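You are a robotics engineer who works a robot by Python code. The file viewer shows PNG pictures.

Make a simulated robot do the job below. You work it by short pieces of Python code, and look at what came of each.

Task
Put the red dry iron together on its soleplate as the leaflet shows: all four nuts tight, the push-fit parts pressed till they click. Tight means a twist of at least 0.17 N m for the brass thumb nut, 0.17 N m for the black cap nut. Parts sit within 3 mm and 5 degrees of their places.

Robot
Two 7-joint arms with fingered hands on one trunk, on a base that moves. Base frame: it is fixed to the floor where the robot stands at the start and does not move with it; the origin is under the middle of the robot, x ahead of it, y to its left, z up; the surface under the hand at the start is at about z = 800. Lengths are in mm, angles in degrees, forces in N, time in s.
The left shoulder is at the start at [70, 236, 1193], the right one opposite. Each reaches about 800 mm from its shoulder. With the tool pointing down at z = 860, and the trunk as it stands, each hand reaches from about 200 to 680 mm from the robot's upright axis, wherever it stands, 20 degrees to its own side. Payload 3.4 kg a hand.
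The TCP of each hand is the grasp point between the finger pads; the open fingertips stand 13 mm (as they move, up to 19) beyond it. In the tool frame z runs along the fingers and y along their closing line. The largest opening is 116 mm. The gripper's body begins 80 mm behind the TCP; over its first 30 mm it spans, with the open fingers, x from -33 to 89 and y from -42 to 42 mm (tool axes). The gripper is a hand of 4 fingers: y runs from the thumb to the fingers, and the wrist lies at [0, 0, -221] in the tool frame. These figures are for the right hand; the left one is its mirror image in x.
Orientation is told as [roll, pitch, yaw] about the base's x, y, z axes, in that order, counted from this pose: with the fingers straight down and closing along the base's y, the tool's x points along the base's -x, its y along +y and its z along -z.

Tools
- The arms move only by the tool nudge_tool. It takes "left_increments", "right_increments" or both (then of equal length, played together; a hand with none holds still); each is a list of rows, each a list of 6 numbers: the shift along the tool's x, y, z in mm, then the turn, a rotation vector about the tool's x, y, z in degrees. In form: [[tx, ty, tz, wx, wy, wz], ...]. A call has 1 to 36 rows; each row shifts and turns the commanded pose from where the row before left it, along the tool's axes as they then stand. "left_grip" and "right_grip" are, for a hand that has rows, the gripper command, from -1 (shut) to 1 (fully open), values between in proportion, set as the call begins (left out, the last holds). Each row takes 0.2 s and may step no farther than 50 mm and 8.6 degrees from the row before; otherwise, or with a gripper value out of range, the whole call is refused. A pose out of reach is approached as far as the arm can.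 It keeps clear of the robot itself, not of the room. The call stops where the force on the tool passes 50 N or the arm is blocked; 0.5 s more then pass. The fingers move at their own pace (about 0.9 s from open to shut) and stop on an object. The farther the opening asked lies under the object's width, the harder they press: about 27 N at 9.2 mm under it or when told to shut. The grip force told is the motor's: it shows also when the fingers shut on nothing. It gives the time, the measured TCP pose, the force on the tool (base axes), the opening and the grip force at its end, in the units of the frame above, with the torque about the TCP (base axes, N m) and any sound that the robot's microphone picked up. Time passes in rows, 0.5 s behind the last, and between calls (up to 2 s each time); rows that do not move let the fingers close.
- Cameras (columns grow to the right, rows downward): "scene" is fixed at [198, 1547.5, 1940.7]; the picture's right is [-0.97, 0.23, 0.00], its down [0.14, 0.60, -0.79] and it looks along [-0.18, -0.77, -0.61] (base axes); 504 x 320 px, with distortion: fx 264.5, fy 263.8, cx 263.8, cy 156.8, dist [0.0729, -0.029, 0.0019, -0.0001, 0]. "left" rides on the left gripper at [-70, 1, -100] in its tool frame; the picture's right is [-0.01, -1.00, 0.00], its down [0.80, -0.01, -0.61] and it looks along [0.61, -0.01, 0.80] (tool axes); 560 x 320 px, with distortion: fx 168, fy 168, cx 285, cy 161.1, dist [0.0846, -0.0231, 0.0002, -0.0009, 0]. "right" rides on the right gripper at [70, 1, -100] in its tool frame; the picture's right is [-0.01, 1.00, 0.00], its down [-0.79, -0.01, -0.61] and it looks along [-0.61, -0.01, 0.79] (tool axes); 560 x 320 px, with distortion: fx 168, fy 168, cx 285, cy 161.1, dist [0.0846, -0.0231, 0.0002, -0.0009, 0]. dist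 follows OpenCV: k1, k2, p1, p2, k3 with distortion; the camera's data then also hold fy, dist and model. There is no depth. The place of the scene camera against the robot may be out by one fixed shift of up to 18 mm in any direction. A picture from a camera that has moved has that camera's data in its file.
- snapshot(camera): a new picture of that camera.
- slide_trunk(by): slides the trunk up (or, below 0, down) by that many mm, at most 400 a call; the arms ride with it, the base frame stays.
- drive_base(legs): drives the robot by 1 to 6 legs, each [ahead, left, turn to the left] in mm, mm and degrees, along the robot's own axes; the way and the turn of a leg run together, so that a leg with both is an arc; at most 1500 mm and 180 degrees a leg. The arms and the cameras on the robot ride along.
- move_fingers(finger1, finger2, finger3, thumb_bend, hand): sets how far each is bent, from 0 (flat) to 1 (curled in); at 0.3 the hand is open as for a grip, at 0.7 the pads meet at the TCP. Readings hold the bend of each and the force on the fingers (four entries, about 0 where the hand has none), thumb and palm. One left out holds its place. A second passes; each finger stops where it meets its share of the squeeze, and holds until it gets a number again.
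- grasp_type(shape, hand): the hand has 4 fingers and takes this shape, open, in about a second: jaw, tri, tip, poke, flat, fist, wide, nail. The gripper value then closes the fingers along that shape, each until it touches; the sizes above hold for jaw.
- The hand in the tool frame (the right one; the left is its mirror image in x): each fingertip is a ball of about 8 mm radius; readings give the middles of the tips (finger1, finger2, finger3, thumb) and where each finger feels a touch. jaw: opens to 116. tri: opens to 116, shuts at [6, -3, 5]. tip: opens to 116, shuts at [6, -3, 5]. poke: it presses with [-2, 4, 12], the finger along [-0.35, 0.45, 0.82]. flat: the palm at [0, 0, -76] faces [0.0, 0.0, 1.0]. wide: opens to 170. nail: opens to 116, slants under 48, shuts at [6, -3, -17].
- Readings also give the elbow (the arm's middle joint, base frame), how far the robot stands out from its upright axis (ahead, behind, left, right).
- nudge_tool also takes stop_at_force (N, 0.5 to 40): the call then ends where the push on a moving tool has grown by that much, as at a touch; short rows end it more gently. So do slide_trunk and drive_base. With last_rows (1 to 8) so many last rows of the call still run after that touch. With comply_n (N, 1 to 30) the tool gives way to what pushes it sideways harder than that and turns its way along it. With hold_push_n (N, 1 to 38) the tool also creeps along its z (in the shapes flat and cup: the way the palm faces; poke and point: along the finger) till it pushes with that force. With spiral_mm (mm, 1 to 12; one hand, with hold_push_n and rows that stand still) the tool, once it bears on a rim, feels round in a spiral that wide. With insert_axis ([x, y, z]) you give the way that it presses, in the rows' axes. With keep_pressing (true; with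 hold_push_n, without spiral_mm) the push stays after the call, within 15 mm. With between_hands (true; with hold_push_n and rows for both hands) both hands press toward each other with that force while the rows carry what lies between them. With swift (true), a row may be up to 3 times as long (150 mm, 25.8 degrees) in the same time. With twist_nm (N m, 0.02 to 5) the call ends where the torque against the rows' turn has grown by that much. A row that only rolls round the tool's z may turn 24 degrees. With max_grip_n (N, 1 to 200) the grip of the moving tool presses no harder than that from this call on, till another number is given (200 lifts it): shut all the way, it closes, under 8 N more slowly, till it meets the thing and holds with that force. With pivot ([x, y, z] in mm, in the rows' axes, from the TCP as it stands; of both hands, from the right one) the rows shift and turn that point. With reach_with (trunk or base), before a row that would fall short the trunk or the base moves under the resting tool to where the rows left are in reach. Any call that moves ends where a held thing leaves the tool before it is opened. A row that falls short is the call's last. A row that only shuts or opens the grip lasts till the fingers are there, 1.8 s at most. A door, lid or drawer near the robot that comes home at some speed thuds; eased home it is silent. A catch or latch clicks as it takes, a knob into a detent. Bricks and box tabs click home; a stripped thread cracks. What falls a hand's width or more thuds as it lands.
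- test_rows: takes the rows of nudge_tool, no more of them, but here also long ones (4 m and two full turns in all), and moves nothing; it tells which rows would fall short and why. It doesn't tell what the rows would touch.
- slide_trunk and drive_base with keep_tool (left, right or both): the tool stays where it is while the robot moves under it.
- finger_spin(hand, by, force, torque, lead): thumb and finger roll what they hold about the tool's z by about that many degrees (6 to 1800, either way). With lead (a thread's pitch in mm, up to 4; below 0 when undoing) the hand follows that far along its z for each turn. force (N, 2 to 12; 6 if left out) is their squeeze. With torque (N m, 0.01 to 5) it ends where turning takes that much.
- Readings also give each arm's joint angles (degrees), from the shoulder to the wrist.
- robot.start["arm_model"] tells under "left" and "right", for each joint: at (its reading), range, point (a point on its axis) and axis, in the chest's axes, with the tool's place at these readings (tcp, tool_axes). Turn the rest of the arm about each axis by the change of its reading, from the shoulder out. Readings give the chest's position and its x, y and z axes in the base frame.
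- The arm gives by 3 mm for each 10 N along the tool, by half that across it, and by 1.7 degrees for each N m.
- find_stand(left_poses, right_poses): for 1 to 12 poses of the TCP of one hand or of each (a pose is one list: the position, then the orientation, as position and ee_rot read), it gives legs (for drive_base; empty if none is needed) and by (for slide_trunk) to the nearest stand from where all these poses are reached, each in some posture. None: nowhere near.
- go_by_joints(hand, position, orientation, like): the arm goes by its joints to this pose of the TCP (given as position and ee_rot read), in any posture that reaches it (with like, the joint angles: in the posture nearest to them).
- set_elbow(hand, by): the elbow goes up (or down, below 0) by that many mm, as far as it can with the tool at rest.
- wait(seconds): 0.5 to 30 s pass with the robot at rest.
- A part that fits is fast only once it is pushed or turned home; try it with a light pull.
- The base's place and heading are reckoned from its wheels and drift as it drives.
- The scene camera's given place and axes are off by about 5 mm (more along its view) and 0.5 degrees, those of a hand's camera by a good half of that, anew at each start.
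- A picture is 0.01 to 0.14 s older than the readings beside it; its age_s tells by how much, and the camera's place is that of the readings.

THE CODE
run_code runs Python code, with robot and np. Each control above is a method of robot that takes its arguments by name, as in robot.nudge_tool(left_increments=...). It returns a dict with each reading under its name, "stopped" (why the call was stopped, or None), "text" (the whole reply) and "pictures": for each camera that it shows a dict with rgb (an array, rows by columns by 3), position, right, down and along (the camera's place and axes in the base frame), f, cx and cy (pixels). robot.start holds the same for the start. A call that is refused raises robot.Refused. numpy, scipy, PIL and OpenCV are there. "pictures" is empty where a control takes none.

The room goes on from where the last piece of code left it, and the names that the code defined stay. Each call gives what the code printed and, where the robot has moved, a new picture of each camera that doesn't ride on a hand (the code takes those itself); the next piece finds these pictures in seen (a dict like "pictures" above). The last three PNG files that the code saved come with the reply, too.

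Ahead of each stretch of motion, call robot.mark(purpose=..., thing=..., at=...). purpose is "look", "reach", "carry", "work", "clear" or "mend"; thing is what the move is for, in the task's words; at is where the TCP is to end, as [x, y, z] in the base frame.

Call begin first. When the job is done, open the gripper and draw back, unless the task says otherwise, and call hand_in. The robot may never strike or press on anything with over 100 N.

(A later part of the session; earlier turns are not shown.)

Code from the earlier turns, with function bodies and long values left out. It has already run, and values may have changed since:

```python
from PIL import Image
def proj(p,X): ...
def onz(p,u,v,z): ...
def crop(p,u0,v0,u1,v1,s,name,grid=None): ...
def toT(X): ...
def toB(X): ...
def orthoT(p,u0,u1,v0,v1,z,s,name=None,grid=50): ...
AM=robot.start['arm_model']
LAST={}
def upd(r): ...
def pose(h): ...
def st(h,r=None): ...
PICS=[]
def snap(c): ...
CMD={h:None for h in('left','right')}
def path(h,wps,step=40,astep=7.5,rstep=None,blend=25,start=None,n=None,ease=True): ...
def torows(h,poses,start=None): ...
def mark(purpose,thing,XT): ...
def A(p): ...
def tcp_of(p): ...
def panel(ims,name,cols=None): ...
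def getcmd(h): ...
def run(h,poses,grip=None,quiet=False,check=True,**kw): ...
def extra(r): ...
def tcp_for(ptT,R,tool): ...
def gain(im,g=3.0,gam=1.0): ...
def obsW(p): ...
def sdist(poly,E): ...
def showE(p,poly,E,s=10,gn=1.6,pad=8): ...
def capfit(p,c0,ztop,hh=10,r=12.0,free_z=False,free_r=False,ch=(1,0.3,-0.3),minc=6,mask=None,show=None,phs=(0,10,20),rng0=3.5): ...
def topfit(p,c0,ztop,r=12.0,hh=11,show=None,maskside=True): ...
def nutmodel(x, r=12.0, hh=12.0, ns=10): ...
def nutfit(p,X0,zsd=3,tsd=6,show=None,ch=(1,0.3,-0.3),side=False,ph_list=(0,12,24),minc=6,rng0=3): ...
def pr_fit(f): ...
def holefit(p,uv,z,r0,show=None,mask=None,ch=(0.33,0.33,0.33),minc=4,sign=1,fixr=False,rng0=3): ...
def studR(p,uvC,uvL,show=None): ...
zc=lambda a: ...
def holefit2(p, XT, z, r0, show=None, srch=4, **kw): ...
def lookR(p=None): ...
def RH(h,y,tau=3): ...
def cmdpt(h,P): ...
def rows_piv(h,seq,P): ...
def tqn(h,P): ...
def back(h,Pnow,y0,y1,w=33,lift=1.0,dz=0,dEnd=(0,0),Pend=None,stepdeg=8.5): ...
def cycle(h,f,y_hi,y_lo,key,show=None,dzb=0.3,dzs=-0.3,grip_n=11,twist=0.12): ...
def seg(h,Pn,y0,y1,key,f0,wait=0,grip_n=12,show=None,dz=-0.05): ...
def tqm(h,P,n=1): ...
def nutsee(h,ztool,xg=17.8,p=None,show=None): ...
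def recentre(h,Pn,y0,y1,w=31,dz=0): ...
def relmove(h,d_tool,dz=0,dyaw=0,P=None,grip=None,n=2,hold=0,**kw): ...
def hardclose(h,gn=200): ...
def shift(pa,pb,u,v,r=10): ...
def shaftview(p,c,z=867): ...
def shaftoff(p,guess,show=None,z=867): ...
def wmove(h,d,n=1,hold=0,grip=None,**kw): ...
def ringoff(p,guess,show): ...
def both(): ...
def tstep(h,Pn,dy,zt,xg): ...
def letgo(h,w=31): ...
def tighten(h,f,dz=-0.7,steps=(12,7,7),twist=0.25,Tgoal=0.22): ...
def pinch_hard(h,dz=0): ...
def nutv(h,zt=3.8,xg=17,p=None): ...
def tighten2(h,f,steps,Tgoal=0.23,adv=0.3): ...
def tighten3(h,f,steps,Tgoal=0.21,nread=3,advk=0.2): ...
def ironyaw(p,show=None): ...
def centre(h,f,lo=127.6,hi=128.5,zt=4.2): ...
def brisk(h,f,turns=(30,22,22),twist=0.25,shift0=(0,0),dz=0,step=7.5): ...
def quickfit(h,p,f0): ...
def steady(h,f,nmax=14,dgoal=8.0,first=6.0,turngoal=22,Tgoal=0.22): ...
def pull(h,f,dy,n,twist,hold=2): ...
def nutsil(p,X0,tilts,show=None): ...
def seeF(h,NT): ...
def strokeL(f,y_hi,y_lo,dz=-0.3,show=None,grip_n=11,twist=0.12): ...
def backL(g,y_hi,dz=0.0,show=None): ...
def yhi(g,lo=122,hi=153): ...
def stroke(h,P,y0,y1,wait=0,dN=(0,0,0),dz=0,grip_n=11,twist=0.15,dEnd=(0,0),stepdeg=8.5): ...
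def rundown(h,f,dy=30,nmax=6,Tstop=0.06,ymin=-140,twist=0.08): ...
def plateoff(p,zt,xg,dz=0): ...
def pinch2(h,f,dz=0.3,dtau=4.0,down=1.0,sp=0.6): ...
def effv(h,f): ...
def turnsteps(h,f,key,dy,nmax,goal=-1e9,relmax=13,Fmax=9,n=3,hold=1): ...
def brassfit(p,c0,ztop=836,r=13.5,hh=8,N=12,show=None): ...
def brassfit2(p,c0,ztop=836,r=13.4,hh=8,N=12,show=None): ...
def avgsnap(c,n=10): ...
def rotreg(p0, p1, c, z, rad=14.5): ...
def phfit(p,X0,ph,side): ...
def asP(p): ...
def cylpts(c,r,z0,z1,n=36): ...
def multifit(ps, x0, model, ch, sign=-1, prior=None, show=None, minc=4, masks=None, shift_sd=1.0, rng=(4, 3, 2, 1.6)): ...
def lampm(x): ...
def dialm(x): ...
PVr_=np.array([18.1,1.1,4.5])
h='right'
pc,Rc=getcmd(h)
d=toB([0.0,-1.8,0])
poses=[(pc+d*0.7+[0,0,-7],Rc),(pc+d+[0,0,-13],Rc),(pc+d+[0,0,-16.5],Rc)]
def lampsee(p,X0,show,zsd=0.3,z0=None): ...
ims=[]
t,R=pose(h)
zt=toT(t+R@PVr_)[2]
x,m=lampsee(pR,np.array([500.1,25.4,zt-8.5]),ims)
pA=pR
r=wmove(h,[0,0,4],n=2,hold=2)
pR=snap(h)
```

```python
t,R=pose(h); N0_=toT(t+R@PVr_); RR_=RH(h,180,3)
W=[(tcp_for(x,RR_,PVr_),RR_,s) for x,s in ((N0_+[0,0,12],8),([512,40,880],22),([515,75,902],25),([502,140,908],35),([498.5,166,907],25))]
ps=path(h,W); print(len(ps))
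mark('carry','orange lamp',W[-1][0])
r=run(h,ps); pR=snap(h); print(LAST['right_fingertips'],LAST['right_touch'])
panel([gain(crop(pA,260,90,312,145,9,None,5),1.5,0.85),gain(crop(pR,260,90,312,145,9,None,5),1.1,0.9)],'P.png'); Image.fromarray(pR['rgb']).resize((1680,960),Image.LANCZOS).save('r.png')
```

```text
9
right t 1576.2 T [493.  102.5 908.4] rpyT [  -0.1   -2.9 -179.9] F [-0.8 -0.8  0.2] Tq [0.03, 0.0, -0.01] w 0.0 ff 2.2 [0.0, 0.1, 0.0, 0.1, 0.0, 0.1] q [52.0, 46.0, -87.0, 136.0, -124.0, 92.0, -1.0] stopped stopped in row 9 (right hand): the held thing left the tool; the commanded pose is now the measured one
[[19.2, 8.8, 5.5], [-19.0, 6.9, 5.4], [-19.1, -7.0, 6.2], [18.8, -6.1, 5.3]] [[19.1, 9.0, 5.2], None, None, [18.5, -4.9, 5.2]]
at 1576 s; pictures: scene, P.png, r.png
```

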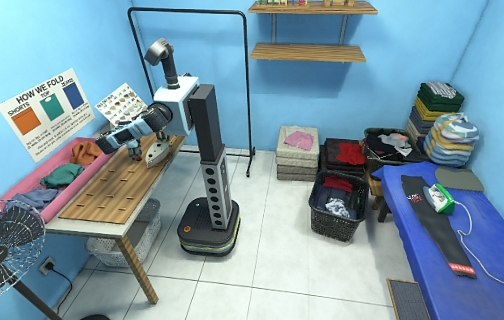

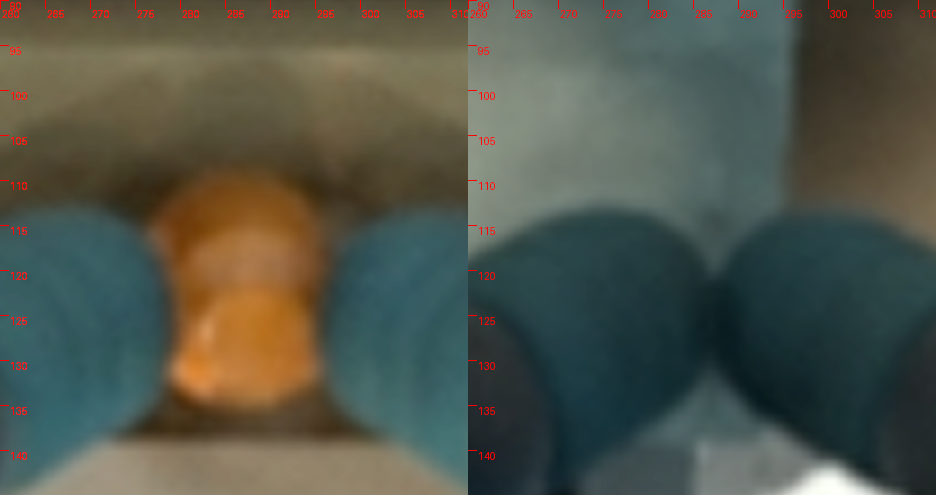

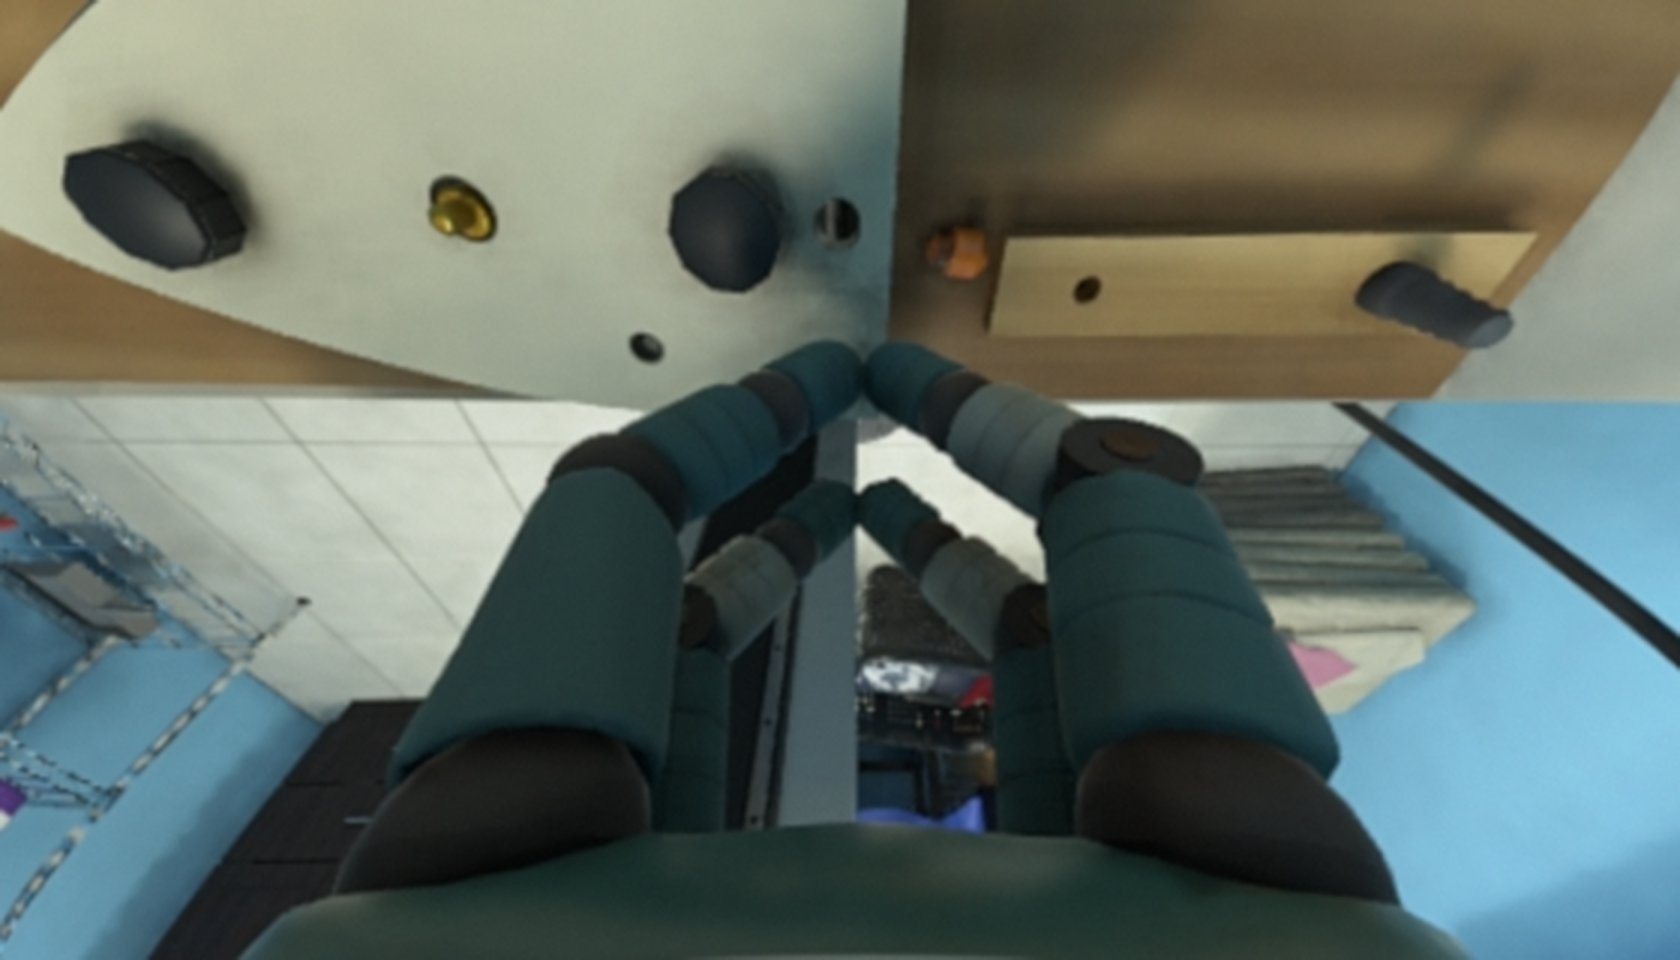

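```python
pD=avgsnap('right',8); pR=snap('right'); pD['rgb']=np.clip(pD['rgbf'],0,255).astype(np.uint8); pD['id']=pR['id']
panel([gain(crop(PICS[pR['id']-1],300,68,338,100,22,None,5),1.5,0.85),gain(crop(pD,300,68,338,100,22,None,5),1.5,0.85)],'P.png')
q=A(pR); im=gain(orthoT(q,470,545,20,110,819,10,None,5),1.5,0.85) ; im.save('c.png'); print(toT(q['position']),toT(onz(q,319,84,819)))
```

```text
[ 562.5  101.9 1003.3] [509.3  68.5 819. ]
at 1576 s; pictures: P.png, c.png
```

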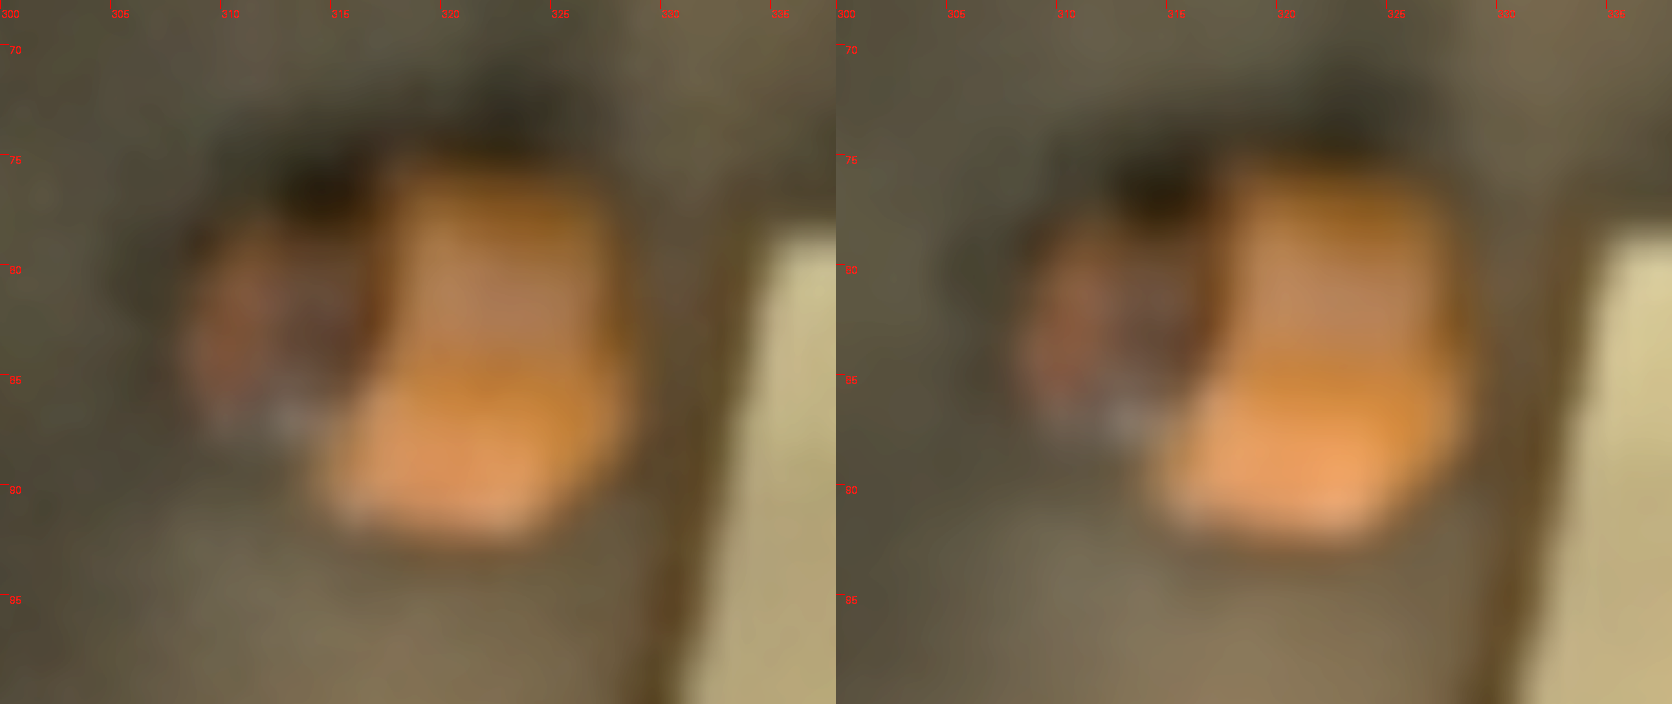

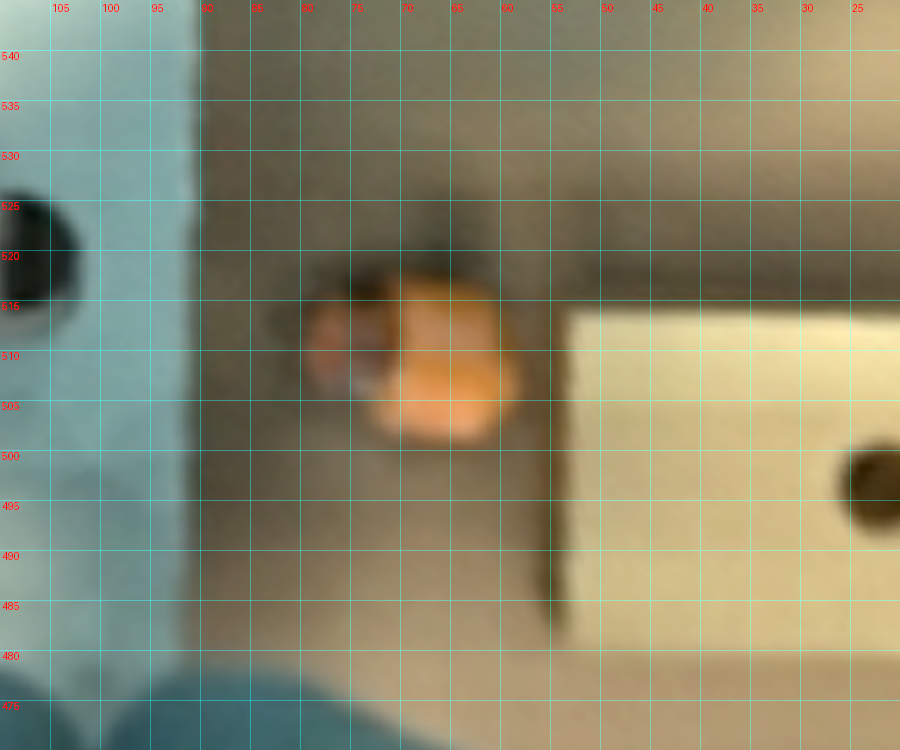

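```python
PS=np.array([-20.3,1.1,4.5])
p0=PICS[755]; q0=A(p0); t0,R0_=tcp_of(p0); print('spare px',proj(q0,t0+R0_@PS),[proj(q0,t0+R0_@(np.array([-20.3,1.1+s*24,4.5]))) for s in (-1,1)])
print('pins',toT(onz(q0,197,37.5,812)),toT(onz(q0,268,39,812)),toT(onz(q0,194,38,827)))
def reach(h,wps,**kw):
    ps=path(h,wps,**kw); return len(ps),robot.test_rows(**{h+'_increments':torows(h,ps,start=pose(h))})['text'].split('\n')[0][:300]
Rp=RH(h,82,8); Xp=tcp_for([509,66,820.3],Rp,PS)
for y2,X2 in ((180,[600,-5,824]),(200,[600,-5,824]),(215,[600,10,824]),(240,[590,30,824]),(160,[640,-90,824])):
    R2=RH(h,y2,-82); W=[(Xp+[0,0,70],Rp,50),(Xp,Rp,50),(Xp+[30,-10,50],Rp,50),(tcp_for(np.array(X2)+[0,0,40],RH(h,(82+y2)/2,-37),PS),RH(h,(82+y2)/2,-37),50),(tcp_for(X2,R2,PS),R2,50)]
    print(y2,reach(h,W,astep=12))
orthoT(q0,440,720,-150,120,812,3.5,'P.png',20)
```

```text
spare px [286.4 170.6] [array([256.2, 170.8]), array([316.6, 170.4])]
pins [628.9  29.2 812. ] [628.2 -32.3 812. ] [629.1  25.5 827. ]
180 (23, 'right hand would fall short: row 20, 21, 22, 23 (row 20: joint 3, 5 at its end (1 is at the shoulder); short by 5.0 mm and 9.0 degrees; another posture of the arm reaches the last pose; with reach_with the robot looks for a place from which the rows are in reach)')
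200 (24, 'right hand would fall short: row 19, 20, 21, 22, 23, 24 (row 19: joint 3, 5 at its end (1 is at the shoulder); short by 2.0 mm and 3.0 degrees; another posture of the arm reaches the last pose; with reach_with the robot looks for a place from which the rows are in reach)')
215 (25, 'right hand would fall short: row 20, 21, 22, 23, 24, 25 (row 20: joint 3, 5 at its end (1 is at the shoulder); short by 6.0 mm and 12.0 degrees; another posture of the arm reaches the last pose; with reach_with the robot looks for a place from which the rows are in reach)')
240 (27, 'right hand would fall short: row 20, 21, 22, 23, 24, 25, 26, 27 (row 20: joint 3, 5 at its end (1 is at the shoulder); short by 2.0 mm and 6.0 degrees; another posture of the arm reaches the last pose; with reach_with the robot looks for a place from which the rows are in reach)')
160 (22, 'right hand would fall short: row 20, 21, 22 (row 20: joint 3, 5 at its end (1 is at the shoulder); short by 8.0 mm and 13.0 degrees; another posture of the arm reaches the last pose; with reach_with the robot looks for a place from which the rows are in reach)')
at 1576 s; pictures: scene, P.png
```

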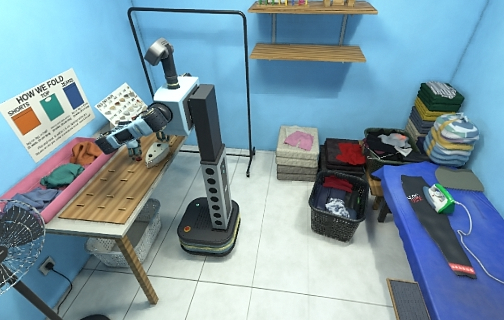

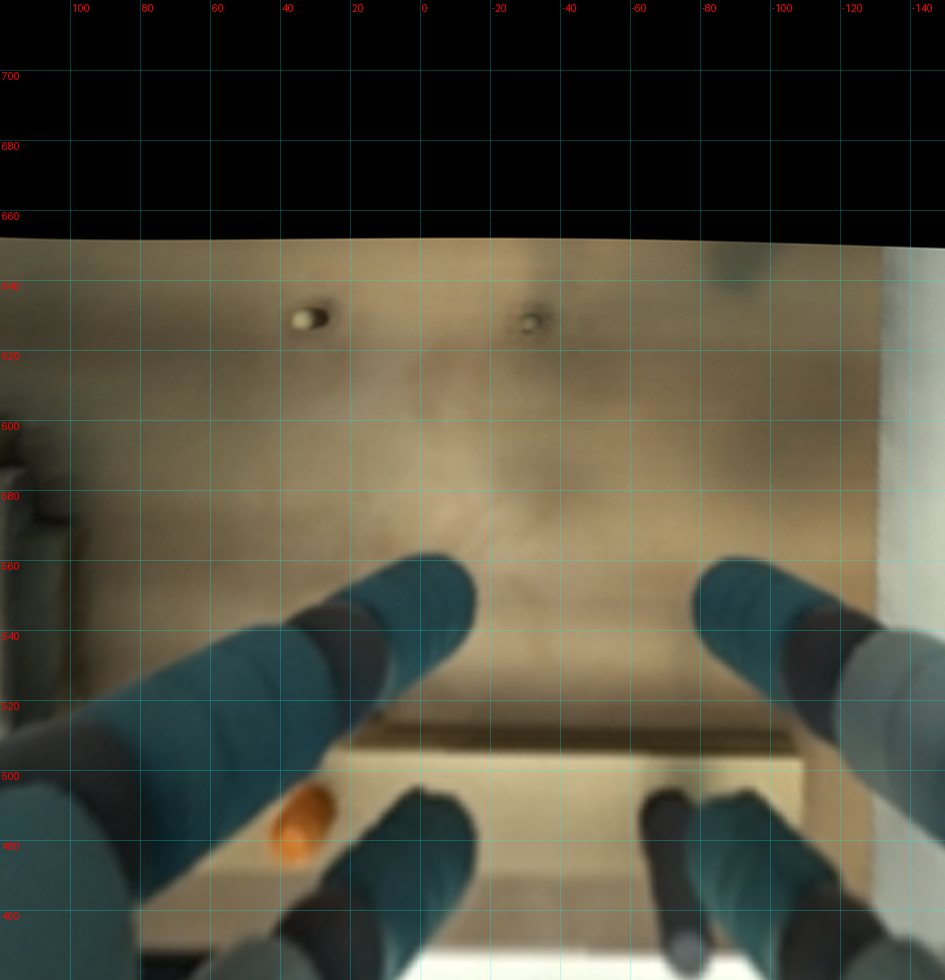

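```python
import re as _re
def short(tx):
    if tx.startswith('every'): return 'ok'
    m=_re.search(r'row ([\d, ]+) \(row \d+: (.*?)(\(1 is.*?\))?; short by ([\d.]+) mm and ([\d.]+)',tx)
    return (f"n{len(m.group(1).split(','))}:"+m.group(2).replace('joint ','j').replace(' at its end ','').replace(' ','')[:14]) if m else tx[:40]
for X2 in ([585,0,824],[690,0,824],[690,120,824],[600,-90,824]):
    for t2 in (-80,-70):
        out=[]
        for y2 in (20,50,82,110,140,170,200,230,260,290,320):
            R2=RH(h,y2,t2); Rm=RH(h,(82+y2)/2,(8+t2)/2); W=[(Xp+[0,0,70],Rp,50),(Xp+[30,-10,50],Rp,50),(tcp_for(np.array(X2)+[0,0,40],Rm,PS),Rm,50),(tcp_for(X2,R2,PS),R2,50)]
            out.append(f'{y2}:'+short(reach(h,W,astep=14)[1]))
        print(X2,t2,out)
```

```text
[585, 0, 824] -80 ['20:n2:j3,6', '50:n1:thearmwouldmee', '82:n3:thearmwouldmee', '110:ok', '140:n2:j3,6', '170:n3:j3,5', '200:n5:j3,5', '230:n6:j3,5', '260:n8:j3,5', '290:n10:j3,5', '320:n7:j5']
[585, 0, 824] -70 ['20:n1:j3,6', '50:ok', '82:n2:thearmwouldmee', '110:ok', '140:ok', '170:n3:j3,5', '200:n5:j3,5', '230:n6:j3,5', '260:n8:j3,5', '290:n5:j5', '320:n4:j7']
[690, 0, 824] -80 ['20:n3:thearmisstretc', '50:n2:thearmisstretc', '82:n2:thearmwouldmee', '110:n3:thearmwouldmee', '140:ok', '170:n2:j3,5', '200:n4:j3,5', '230:n6:j3,5', '260:n7:j5', '290:n2:thearmisstretc', '320:n3:j5']
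[690, 0, 824] -70 ['20:n3:thearmisstretc', '50:n2:thearmisstretc', '82:n1:thearmwouldmee', '110:n2:thearmwouldmee', '140:ok', '170:n2:j3,5', '200:n4:j3,5', '230:n6:j5', '260:ok', '290:n1:j5', '320:n5:j7']
[690, 120, 824] -80 ['20:n4:thearmisstretc', '50:n6:thearmwouldmee', '82:n5:thearmwouldmee', '110:n6:thearmwouldmee', '140:n6:thearmwouldmee', '170:n7:thearmwouldmee', '200:n5:thearmwouldmee', '230:n5:j3,5', '260:n7:j3,5', '290:n3:j5', '320:n3:thearmisstretc']
[690, 120, 824] -70 ['20:n3:thearmisstretc', '50:n5:thearmwouldmee', '82:n5:thearmwouldmee', '110:n5:thearmwouldmee', '140:n5:thearmwouldmee', '170:n6:thearmwouldmee', '200:n5:thearmwouldmee', '230:n5:j3,5', '260:n5:j5', '290:ok', '320:n2:j3,5']
[600, -90, 824] -80 ['20:n2:j3,6', '50:ok', '82:ok', '110:ok', '140:n1:j3,5,6', '170:n4:j3,5', '200:n6:j3,5', '230:n8:j5', '260:n9:j5', '290:n4:j7', '320:n8:j7']
[600, -90, 824] -70 ['20:n1:j3,6', '50:ok', '82:ok', '110:ok', '140:n1:j3,5', '170:n4:j3,5', '200:n5:j5', '230:n7:j5', '260:ok', '290:n5:j1', '320:n5:j7']
at 1576 s; pictures: scene
```

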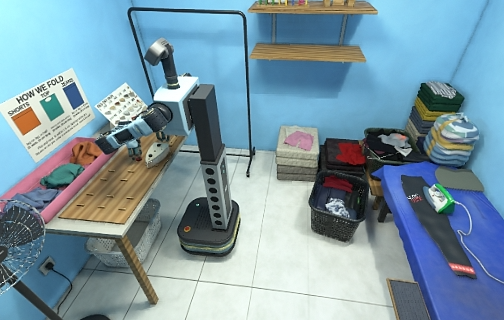

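```python
h='right'; Rp=RH(h,83,13); Xh=tcp_for([509,66,872],Rp,PS)
mark('mend','orange lamp',Xh)
r=upd(robot.move_fingers(finger1=0.08,thumb_bend=0.08,finger2=0.57,finger3=0.57,hand=h)); extra(r); st(h); print(LAST['right_fingertips'],LAST['right_bend'])
```

```text
right t 1577.7 T [494.8 103.6 908.4] rpyT [   0.    -2.9 -179.9] F [ 0.3 -0.1 -0.2] Tq [0.02, 0.04, -0.01] w 54.7 ff 0.1 [0.0, 0.0, 0.0, 0.1, 0.0, 0.0] q [52.0, 46.0, -87.0, 136.0, -123.0, 92.0, -1.0] stopped None
[[19.1, 28.9, 9.9], [-19.7, 14.1, 4.9], [-19.1, -13.7, 5.0], [19.3, -41.5, 10.0]] [0.55, 0.66, 0.66, 0.34]
at 1578 s; pictures: scene
```

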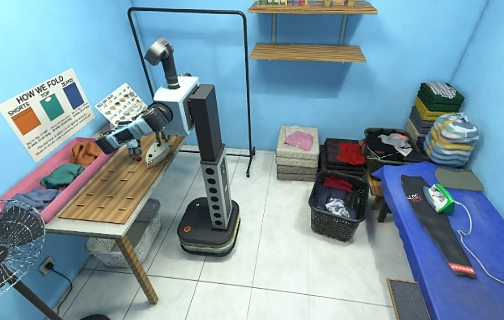

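```python
Xh=tcp_for([509,62,885],Rp,PS)
W=[(tcp_for([505,70,915],RH(h,130,8),PS),RH(h,130,8),30),(tcp_for([509,60,900],RH(h,90,12),PS),RH(h,90,12),20),(Xh,Rp,12)]
r=run(h,path(h,W),max_grip_n=200); print(LAST['right_fingertips'],LAST['right_bend']); t,R=pose(h); print([toT(t+R@np.array(x)) for x in LAST['right_fingertips']])
pR=snap(h); Image.fromarray(pR['rgb']).resize((1680,960),Image.LANCZOS).save('r.png')
```

```text
right t 1581.1 T [506.4  39.8 886.5] rpyT [  0.2 -13.1  82.9] F [-0.  -0.2  0.2] Tq [0.01, 0.0, 0.02] w 155.5 ff 0.0 [0.1, 0.1, 0.0, 0.0, 0.0, 0.0] q [33.0, 72.0, -73.0, 140.0, -127.0, 66.0, 75.0] stopped None
[[19.1, 86.9, -6.0], [-18.8, 27.4, 4.7], [-19.2, -27.9, 4.4], [19.3, -84.8, -5.7]] [0.08, 0.56, 0.56, 0.12]
[array([417.7,  30.7, 888.3]), array([481.6,  62.4, 886.3]), array([536.5,  55.9, 886.5]), array([588.1,   9.5, 887.4])]
at 1581 s; pictures: scene, r.png
```

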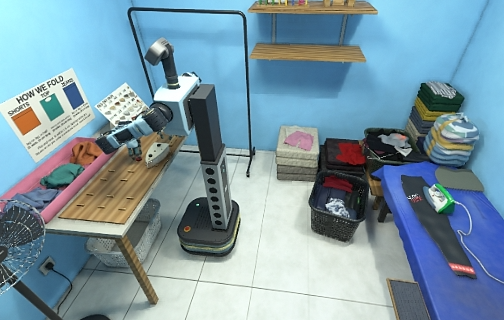

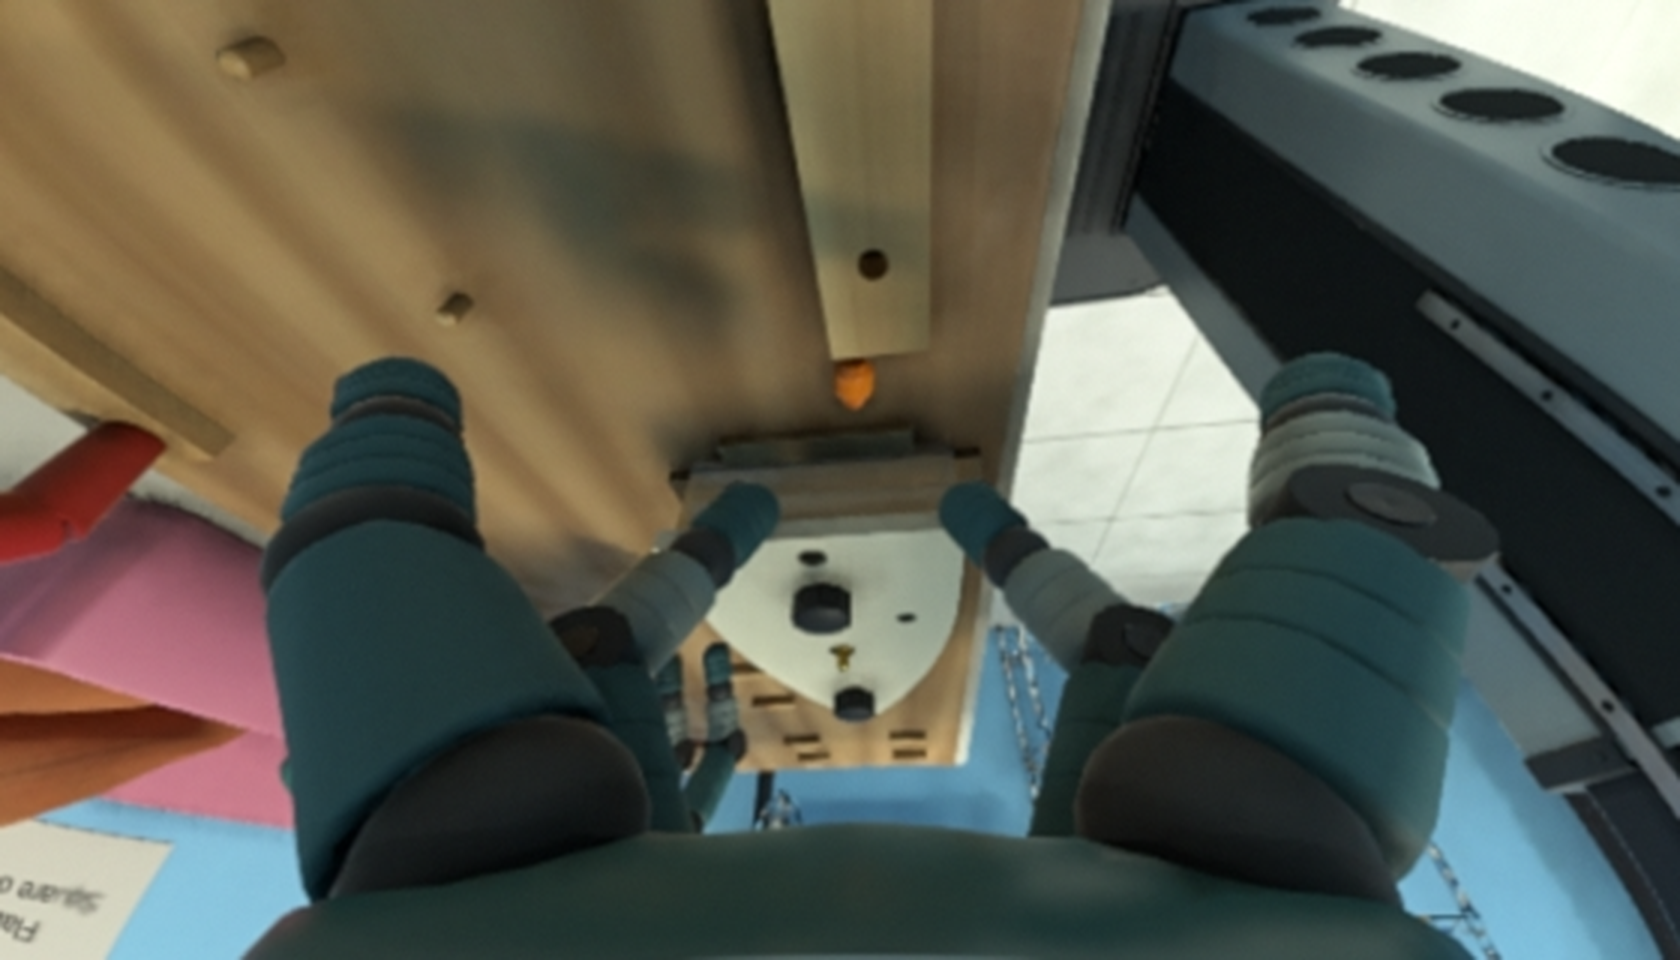

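```python
pE=avgsnap('right',10); pE['rgb']=np.clip(pE['rgbf'],0,255).astype(np.uint8); pE['id']=pR['id']; q=A(pR)
panel([gain(crop(pE,270,113,300,143,20,None,5),1.3,0.85),gain(orthoT(dict(q,rgb=pE['rgb']),492,526,51,85,819,17.6,None,5),1.3,0.85),gain(orthoT(A(pD) if False else dict(A(PICS[pD['id']]),rgb=pD['rgb']),492,526,51,85,819,17.6,None,5),1.5,0.85)],'P.png')
print(toT(q['position']))
```

```text
[493.1 -47.4 966.4]
at 1581 s; pictures: P.png
```

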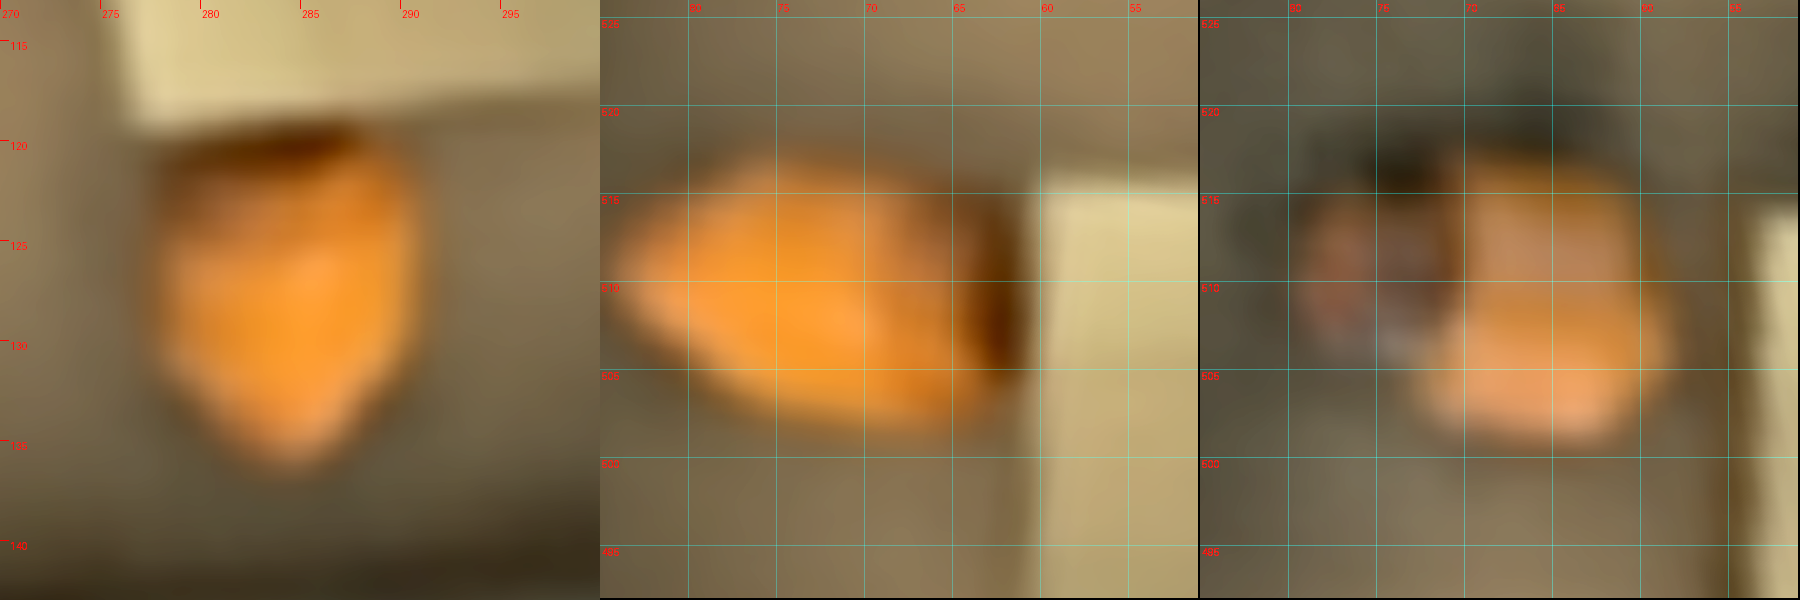

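```python
HL=np.array([498.5,166,877.]); PSl=np.array([20.3,0.8,4.5])
def maxtilt(h,y2,P,start):
    best=None
    for t2 in (-40,-50,-60,-70,-80):
        R2=RH(h,y2,t2); Rm=RH(h,y2,-5); W=start+[(tcp_for(HL+[0,-30*(h=='right'),45],Rm,P),Rm,60),(tcp_for(HL+[0,0,25],R2,P),R2,60),(tcp_for(HL,R2,P),R2,60)]
        n,tx=reach(h,W,astep=16)
        if tx.startswith('every'): best=t2
        else: return best,short(tx),('other posture' if 'another posture' in tx else '')+(' trunk'+tx.split('trunk moved by')[1][:7] if 'trunk moved by' in tx else '')
    return best,'',''
for y2 in (135,150,165,180,200,215,230): print('right',y2,maxtilt('right',y2,PS,[([520,50,900],RH('right',(83+y2)/2,5),60)]))
for y2 in (-60,-45,-30,-15,0,20,45): print('left',y2,maxtilt('left',y2,PSl,[([560,200,930],RH('left',(20+y2)/2,0),60)]))
print(robot.start['arm_model']['right'] if False else [(j['range']) for j in robot.start['arm_model']['right']['joints']] if 'joints' in robot.start['arm_model']['right'] else robot.start['arm_model']['right'].keys())
print(LAST['right_elbow'] if 'right_elbow' in LAST else [k for k in LAST])
```

```text
right 135 (-50, 'n1:j2,6', '')
right 150 (-40, 'n2:thearmwouldmee', 'other posture')
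right 165 (None, 'n2:thearmwouldmee', 'other posture')
right 180 (None, 'n2:thearmwouldmee', 'other posture')
right 200 (None, 'n2:thearmwouldmee', 'other posture')
right 215 (None, 'n2:j4', 'other posture')
right 230 (None, 'n2:j4', 'other posture')
left -60 (None, 'n1:j5', 'other posture')
left -45 (None, 'n1:j5', 'other posture')
left -30 (-40, 'n2:thearmwouldmee', 'other posture')
left -15 (None, 'n2:thearmwouldmee', 'other posture')
left 0 (None, 'n2:thearmwouldmee', 'other posture')
left 20 (None, 'n2:thearmwouldmee', 'other posture')
left 45 (-40, 'n2:j2', '')
dict_keys(['at', 'range', 'point', 'axis', 'slides', 'tcp', 'tool_axes'])
[252.9, -387.7, 1181.2]
at 1581 s; pictures: scene
```

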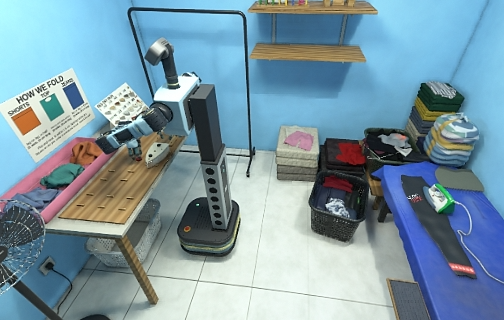

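```python
for y2 in (40,50,60,70,90,110,120,285,295,305,315,325): print('right',y2,maxtilt('right',y2,PS,[([520,50,900],RH('right',(83+y2)/2,5),60)]))
for y2 in (-140,-130,-120,-105,-90,-75,110,125,135,145): print('left',y2,maxtilt('left',y2,PSl,[([560,200,930],RH('left',(20+y2)/2,0),60)]))
print(np.round(AM['right']['range']).tolist(),np.round(AM['left']['range']).tolist())
```

```text
right 40 (None, 'n2:thearmwouldmee', ' trunk -100.0')
right 50 (None, 'n1:thearmwouldmee', ' trunk -100.0')
right 60 (None, 'n1:thearmwouldmee', ' trunk 50.0 m')
right 70 (-50, 'n2:thearmwouldmee', 'other posture')
right 90 (-60, 'n2:thearmwouldmee', '')
right 110 (-50, 'n1:thearmwouldmee', ' trunk -350.0')
right 120 (-50, 'n1:j2,6', ' trunk -350.0')
right 285 (-60, 'n1:j7', 'other posture')
right 295 (-60, 'n2:j7', 'other posture')
right 305 (-50, 'n1:j7', 'other posture')
right 315 (-40, 'n1:j7', 'other posture')
right 325 (None, 'n1:j7', 'other posture')
left -140 (-50, 'n1:j7', 'other posture')
left -130 (-60, 'n1:j7', 'other posture')
left -120 (-60, 'n1:j7', 'other posture')
left -105 (-80, '', '')
left -90 (-80, '', '')
left -75 (-80, '', '')
left 110 (None, 'n1:thearmwouldmee', ' trunk -100.0')
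left 125 (-40, 'n1:thearmwouldmee', ' trunk -50.0 ')
left 135 (-50, 'n2:j2,6', '')
left 145 (-50, 'n1:thearmwouldmee', ' trunk -150.0')
[[-66.0, 170.0], [-23.0, 147.0], [-147.0, 147.0], [2.0, 144.0], [-164.0, 164.0], [-115.0, 115.0], [-172.0, 172.0]] [[-66.0, 170.0], [-23.0, 147.0], [-147.0, 147.0], [2.0, 144.0], [-164.0, 164.0], [-115.0, 115.0], [-172.0, 172.0]]
at 1581 s; pictures: scene
```

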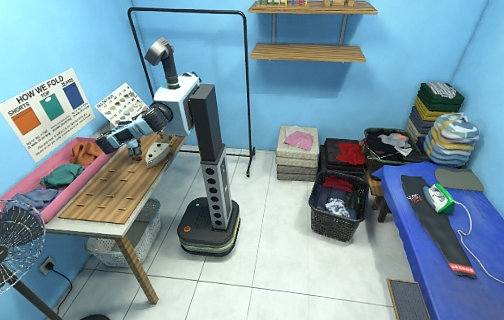

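```python
RpL=RH('left',-97,12); XpL=tcp_for([509,66,820.5],RpL,PSl); XhL=tcp_for([509,63,880],RpL,PSl)
Rw=RH('right',130,3); Xw=np.array([610,-190,930.])
pr_=path('right',[([515,10,925],RH('right',95,8),30),([570,-110,935],RH('right',115,5),45),(Xw,Rw,40)])
WL=[([640,222,905],RH('left',10,0),30),([570,150,935],RH('left',-55,6),35),(XhL+[0,8,30],RH('left',-92,11),25),(XhL,RpL,15)]
pl_=path('left',WL); print(len(pl_),len(pr_))
def test2(pl_,pr_):
    n=max(len(pl_),len(pr_)); a=pl_+[pl_[-1]]*(n-len(pl_)); b=pr_+[pr_[-1]]*(n-len(pr_))
    return robot.test_rows(left_increments=torows('left',a,start=pose('left')),right_increments=torows('right',b,start=pose('right')))['text'].split('\nleft fingertips')[0][:400]
print(test2(pl_,pr_))
for y2,t2 in ((-105,-75),(-110,-75),(-113,-72),(-116,-68)):
    R2=RH('left',y2,t2); Rm=RH('left',-103,-30)
    pl2=[(toB(x),R_) for x,R_ in [(w[0],w[1]) for w in WL]+[(XpL,RpL),(XpL+[0,0,80],RpL),(tcp_for([505,120,915],Rm,PSl),Rm),(tcp_for([500,150,910],RH('left',y2,-55),PSl),RH('left',y2,-55)),(tcp_for(HL+[0,0,20],R2,PSl),R2),(tcp_for(HL,R2,PSl),R2)]]
    print(y2,t2,test2(pl2,[pr_[3],pr_[-1]]))
```

```text
19 8
left hand would fall short: row 17, 18, 19 (row 17: the arm would meet the robot's body; short by 14.0 mm and 4.0 degrees; no clear posture reaches the last pose from here; it does with the base -71.0 mm ahead and -71.0 to the left; it does with the tool turned by [-28.0, -9.0, -4.0] degrees about the base axes; with reach_with the robot looks for a place from which the rows are in reach)
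-105 -75 left hand would fall short: row 3, 4, 5, 6, 10 (row 3: the arm would meet the robot's body; short by 11.0 mm and 3.0 degrees; another posture of the arm reaches the last pose; with reach_with the robot looks for a place from which the rows are in reach)
-110 -75 left hand would fall short: row 3, 4, 5, 6, 9, 10 (row 3: the arm would meet the robot's body; short by 11.0 mm and 3.0 degrees; another posture of the arm reaches the last pose; with reach_with the robot looks for a place from which the rows are in reach)
-113 -72 left hand would fall short: row 3, 4, 5, 6, 10 (row 3: the arm would meet the robot's body; short by 11.0 mm and 3.0 degrees; another posture of the arm reaches the last pose; with reach_with the robot looks for a place from which the rows are in reach)
-116 -68 left hand would fall short: row 3, 4, 5, 6, 10 (row 3: the arm would meet the robot's body; short by 11.0 mm and 3.0 degrees; another posture of the arm reaches the last pose; with reach_with the robot looks for a place from which the rows are in reach)
at 1581 s; pictures: scene
```

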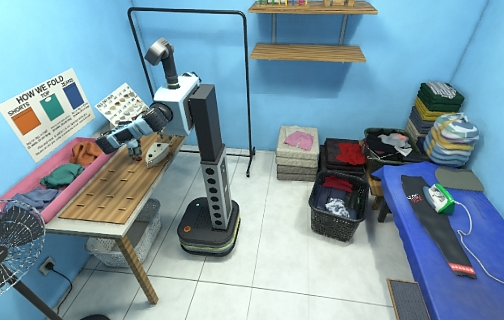

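```python
import inspect
print(st('right')); print(st('left'))
```

```text
right t 1581.1 T [506.4  39.8 886.5] rpyT [  0.2 -13.1  82.9] F [-0.  -0.2  0.2] Tq [0.01, 0.0, 0.02] w 155.5 ff 0.0 [0.1, 0.1, 0.0, 0.0, 0.0, 0.0] q [33.0, 72.0, -73.0, 140.0, -127.0, 66.0, 75.0] stopped None
None
left t 1581.1 T [643.9 225.3 849.6] rpyT [ 0.2 -0.2 19.8] F [-0.2  0.  -0.1] Tq [-0.01, 0.03, -0.02] w 36.8 ff 0.1 [0.0, 0.0, 0.1, 0.0, 0.0, 0.0] q [65.0, 18.0, -96.0, 91.0, -115.0, 77.0, 7.0] stopped None
None
at 1581 s; pictures: none, as the robot has not moved
```

```python
pr=avgsnap('right',6); pl=avgsnap('left',6); ps=snap('scene')
from PIL import Image
def sv(p,name,s=3):
    im=Image.fromarray(np.clip(p['rgb'],0,255).astype(np.uint8)); im=im.resize((im.width*s,im.height*s),Image.LANCZOS); im.save(name)
sv(pr,'r.png'); sv(pl,'l.png'); sv(ps,'s.png')
import dis
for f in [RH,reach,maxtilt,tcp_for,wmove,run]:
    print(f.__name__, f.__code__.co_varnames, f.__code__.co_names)
```

```text
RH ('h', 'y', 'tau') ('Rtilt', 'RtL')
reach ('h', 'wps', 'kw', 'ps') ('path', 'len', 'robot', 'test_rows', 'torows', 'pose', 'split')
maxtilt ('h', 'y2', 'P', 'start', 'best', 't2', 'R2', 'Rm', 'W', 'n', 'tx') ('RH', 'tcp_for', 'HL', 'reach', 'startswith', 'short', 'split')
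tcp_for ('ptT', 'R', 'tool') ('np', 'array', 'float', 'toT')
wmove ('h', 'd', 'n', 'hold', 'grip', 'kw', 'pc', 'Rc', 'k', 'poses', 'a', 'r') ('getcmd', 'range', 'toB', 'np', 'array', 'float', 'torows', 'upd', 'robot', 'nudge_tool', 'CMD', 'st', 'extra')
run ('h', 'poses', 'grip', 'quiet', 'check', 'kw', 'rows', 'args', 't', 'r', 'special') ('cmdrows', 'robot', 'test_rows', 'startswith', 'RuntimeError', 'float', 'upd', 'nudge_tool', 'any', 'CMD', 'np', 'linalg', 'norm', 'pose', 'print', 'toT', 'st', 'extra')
at 1581 s; pictures: r.png, l.png, s.png
```

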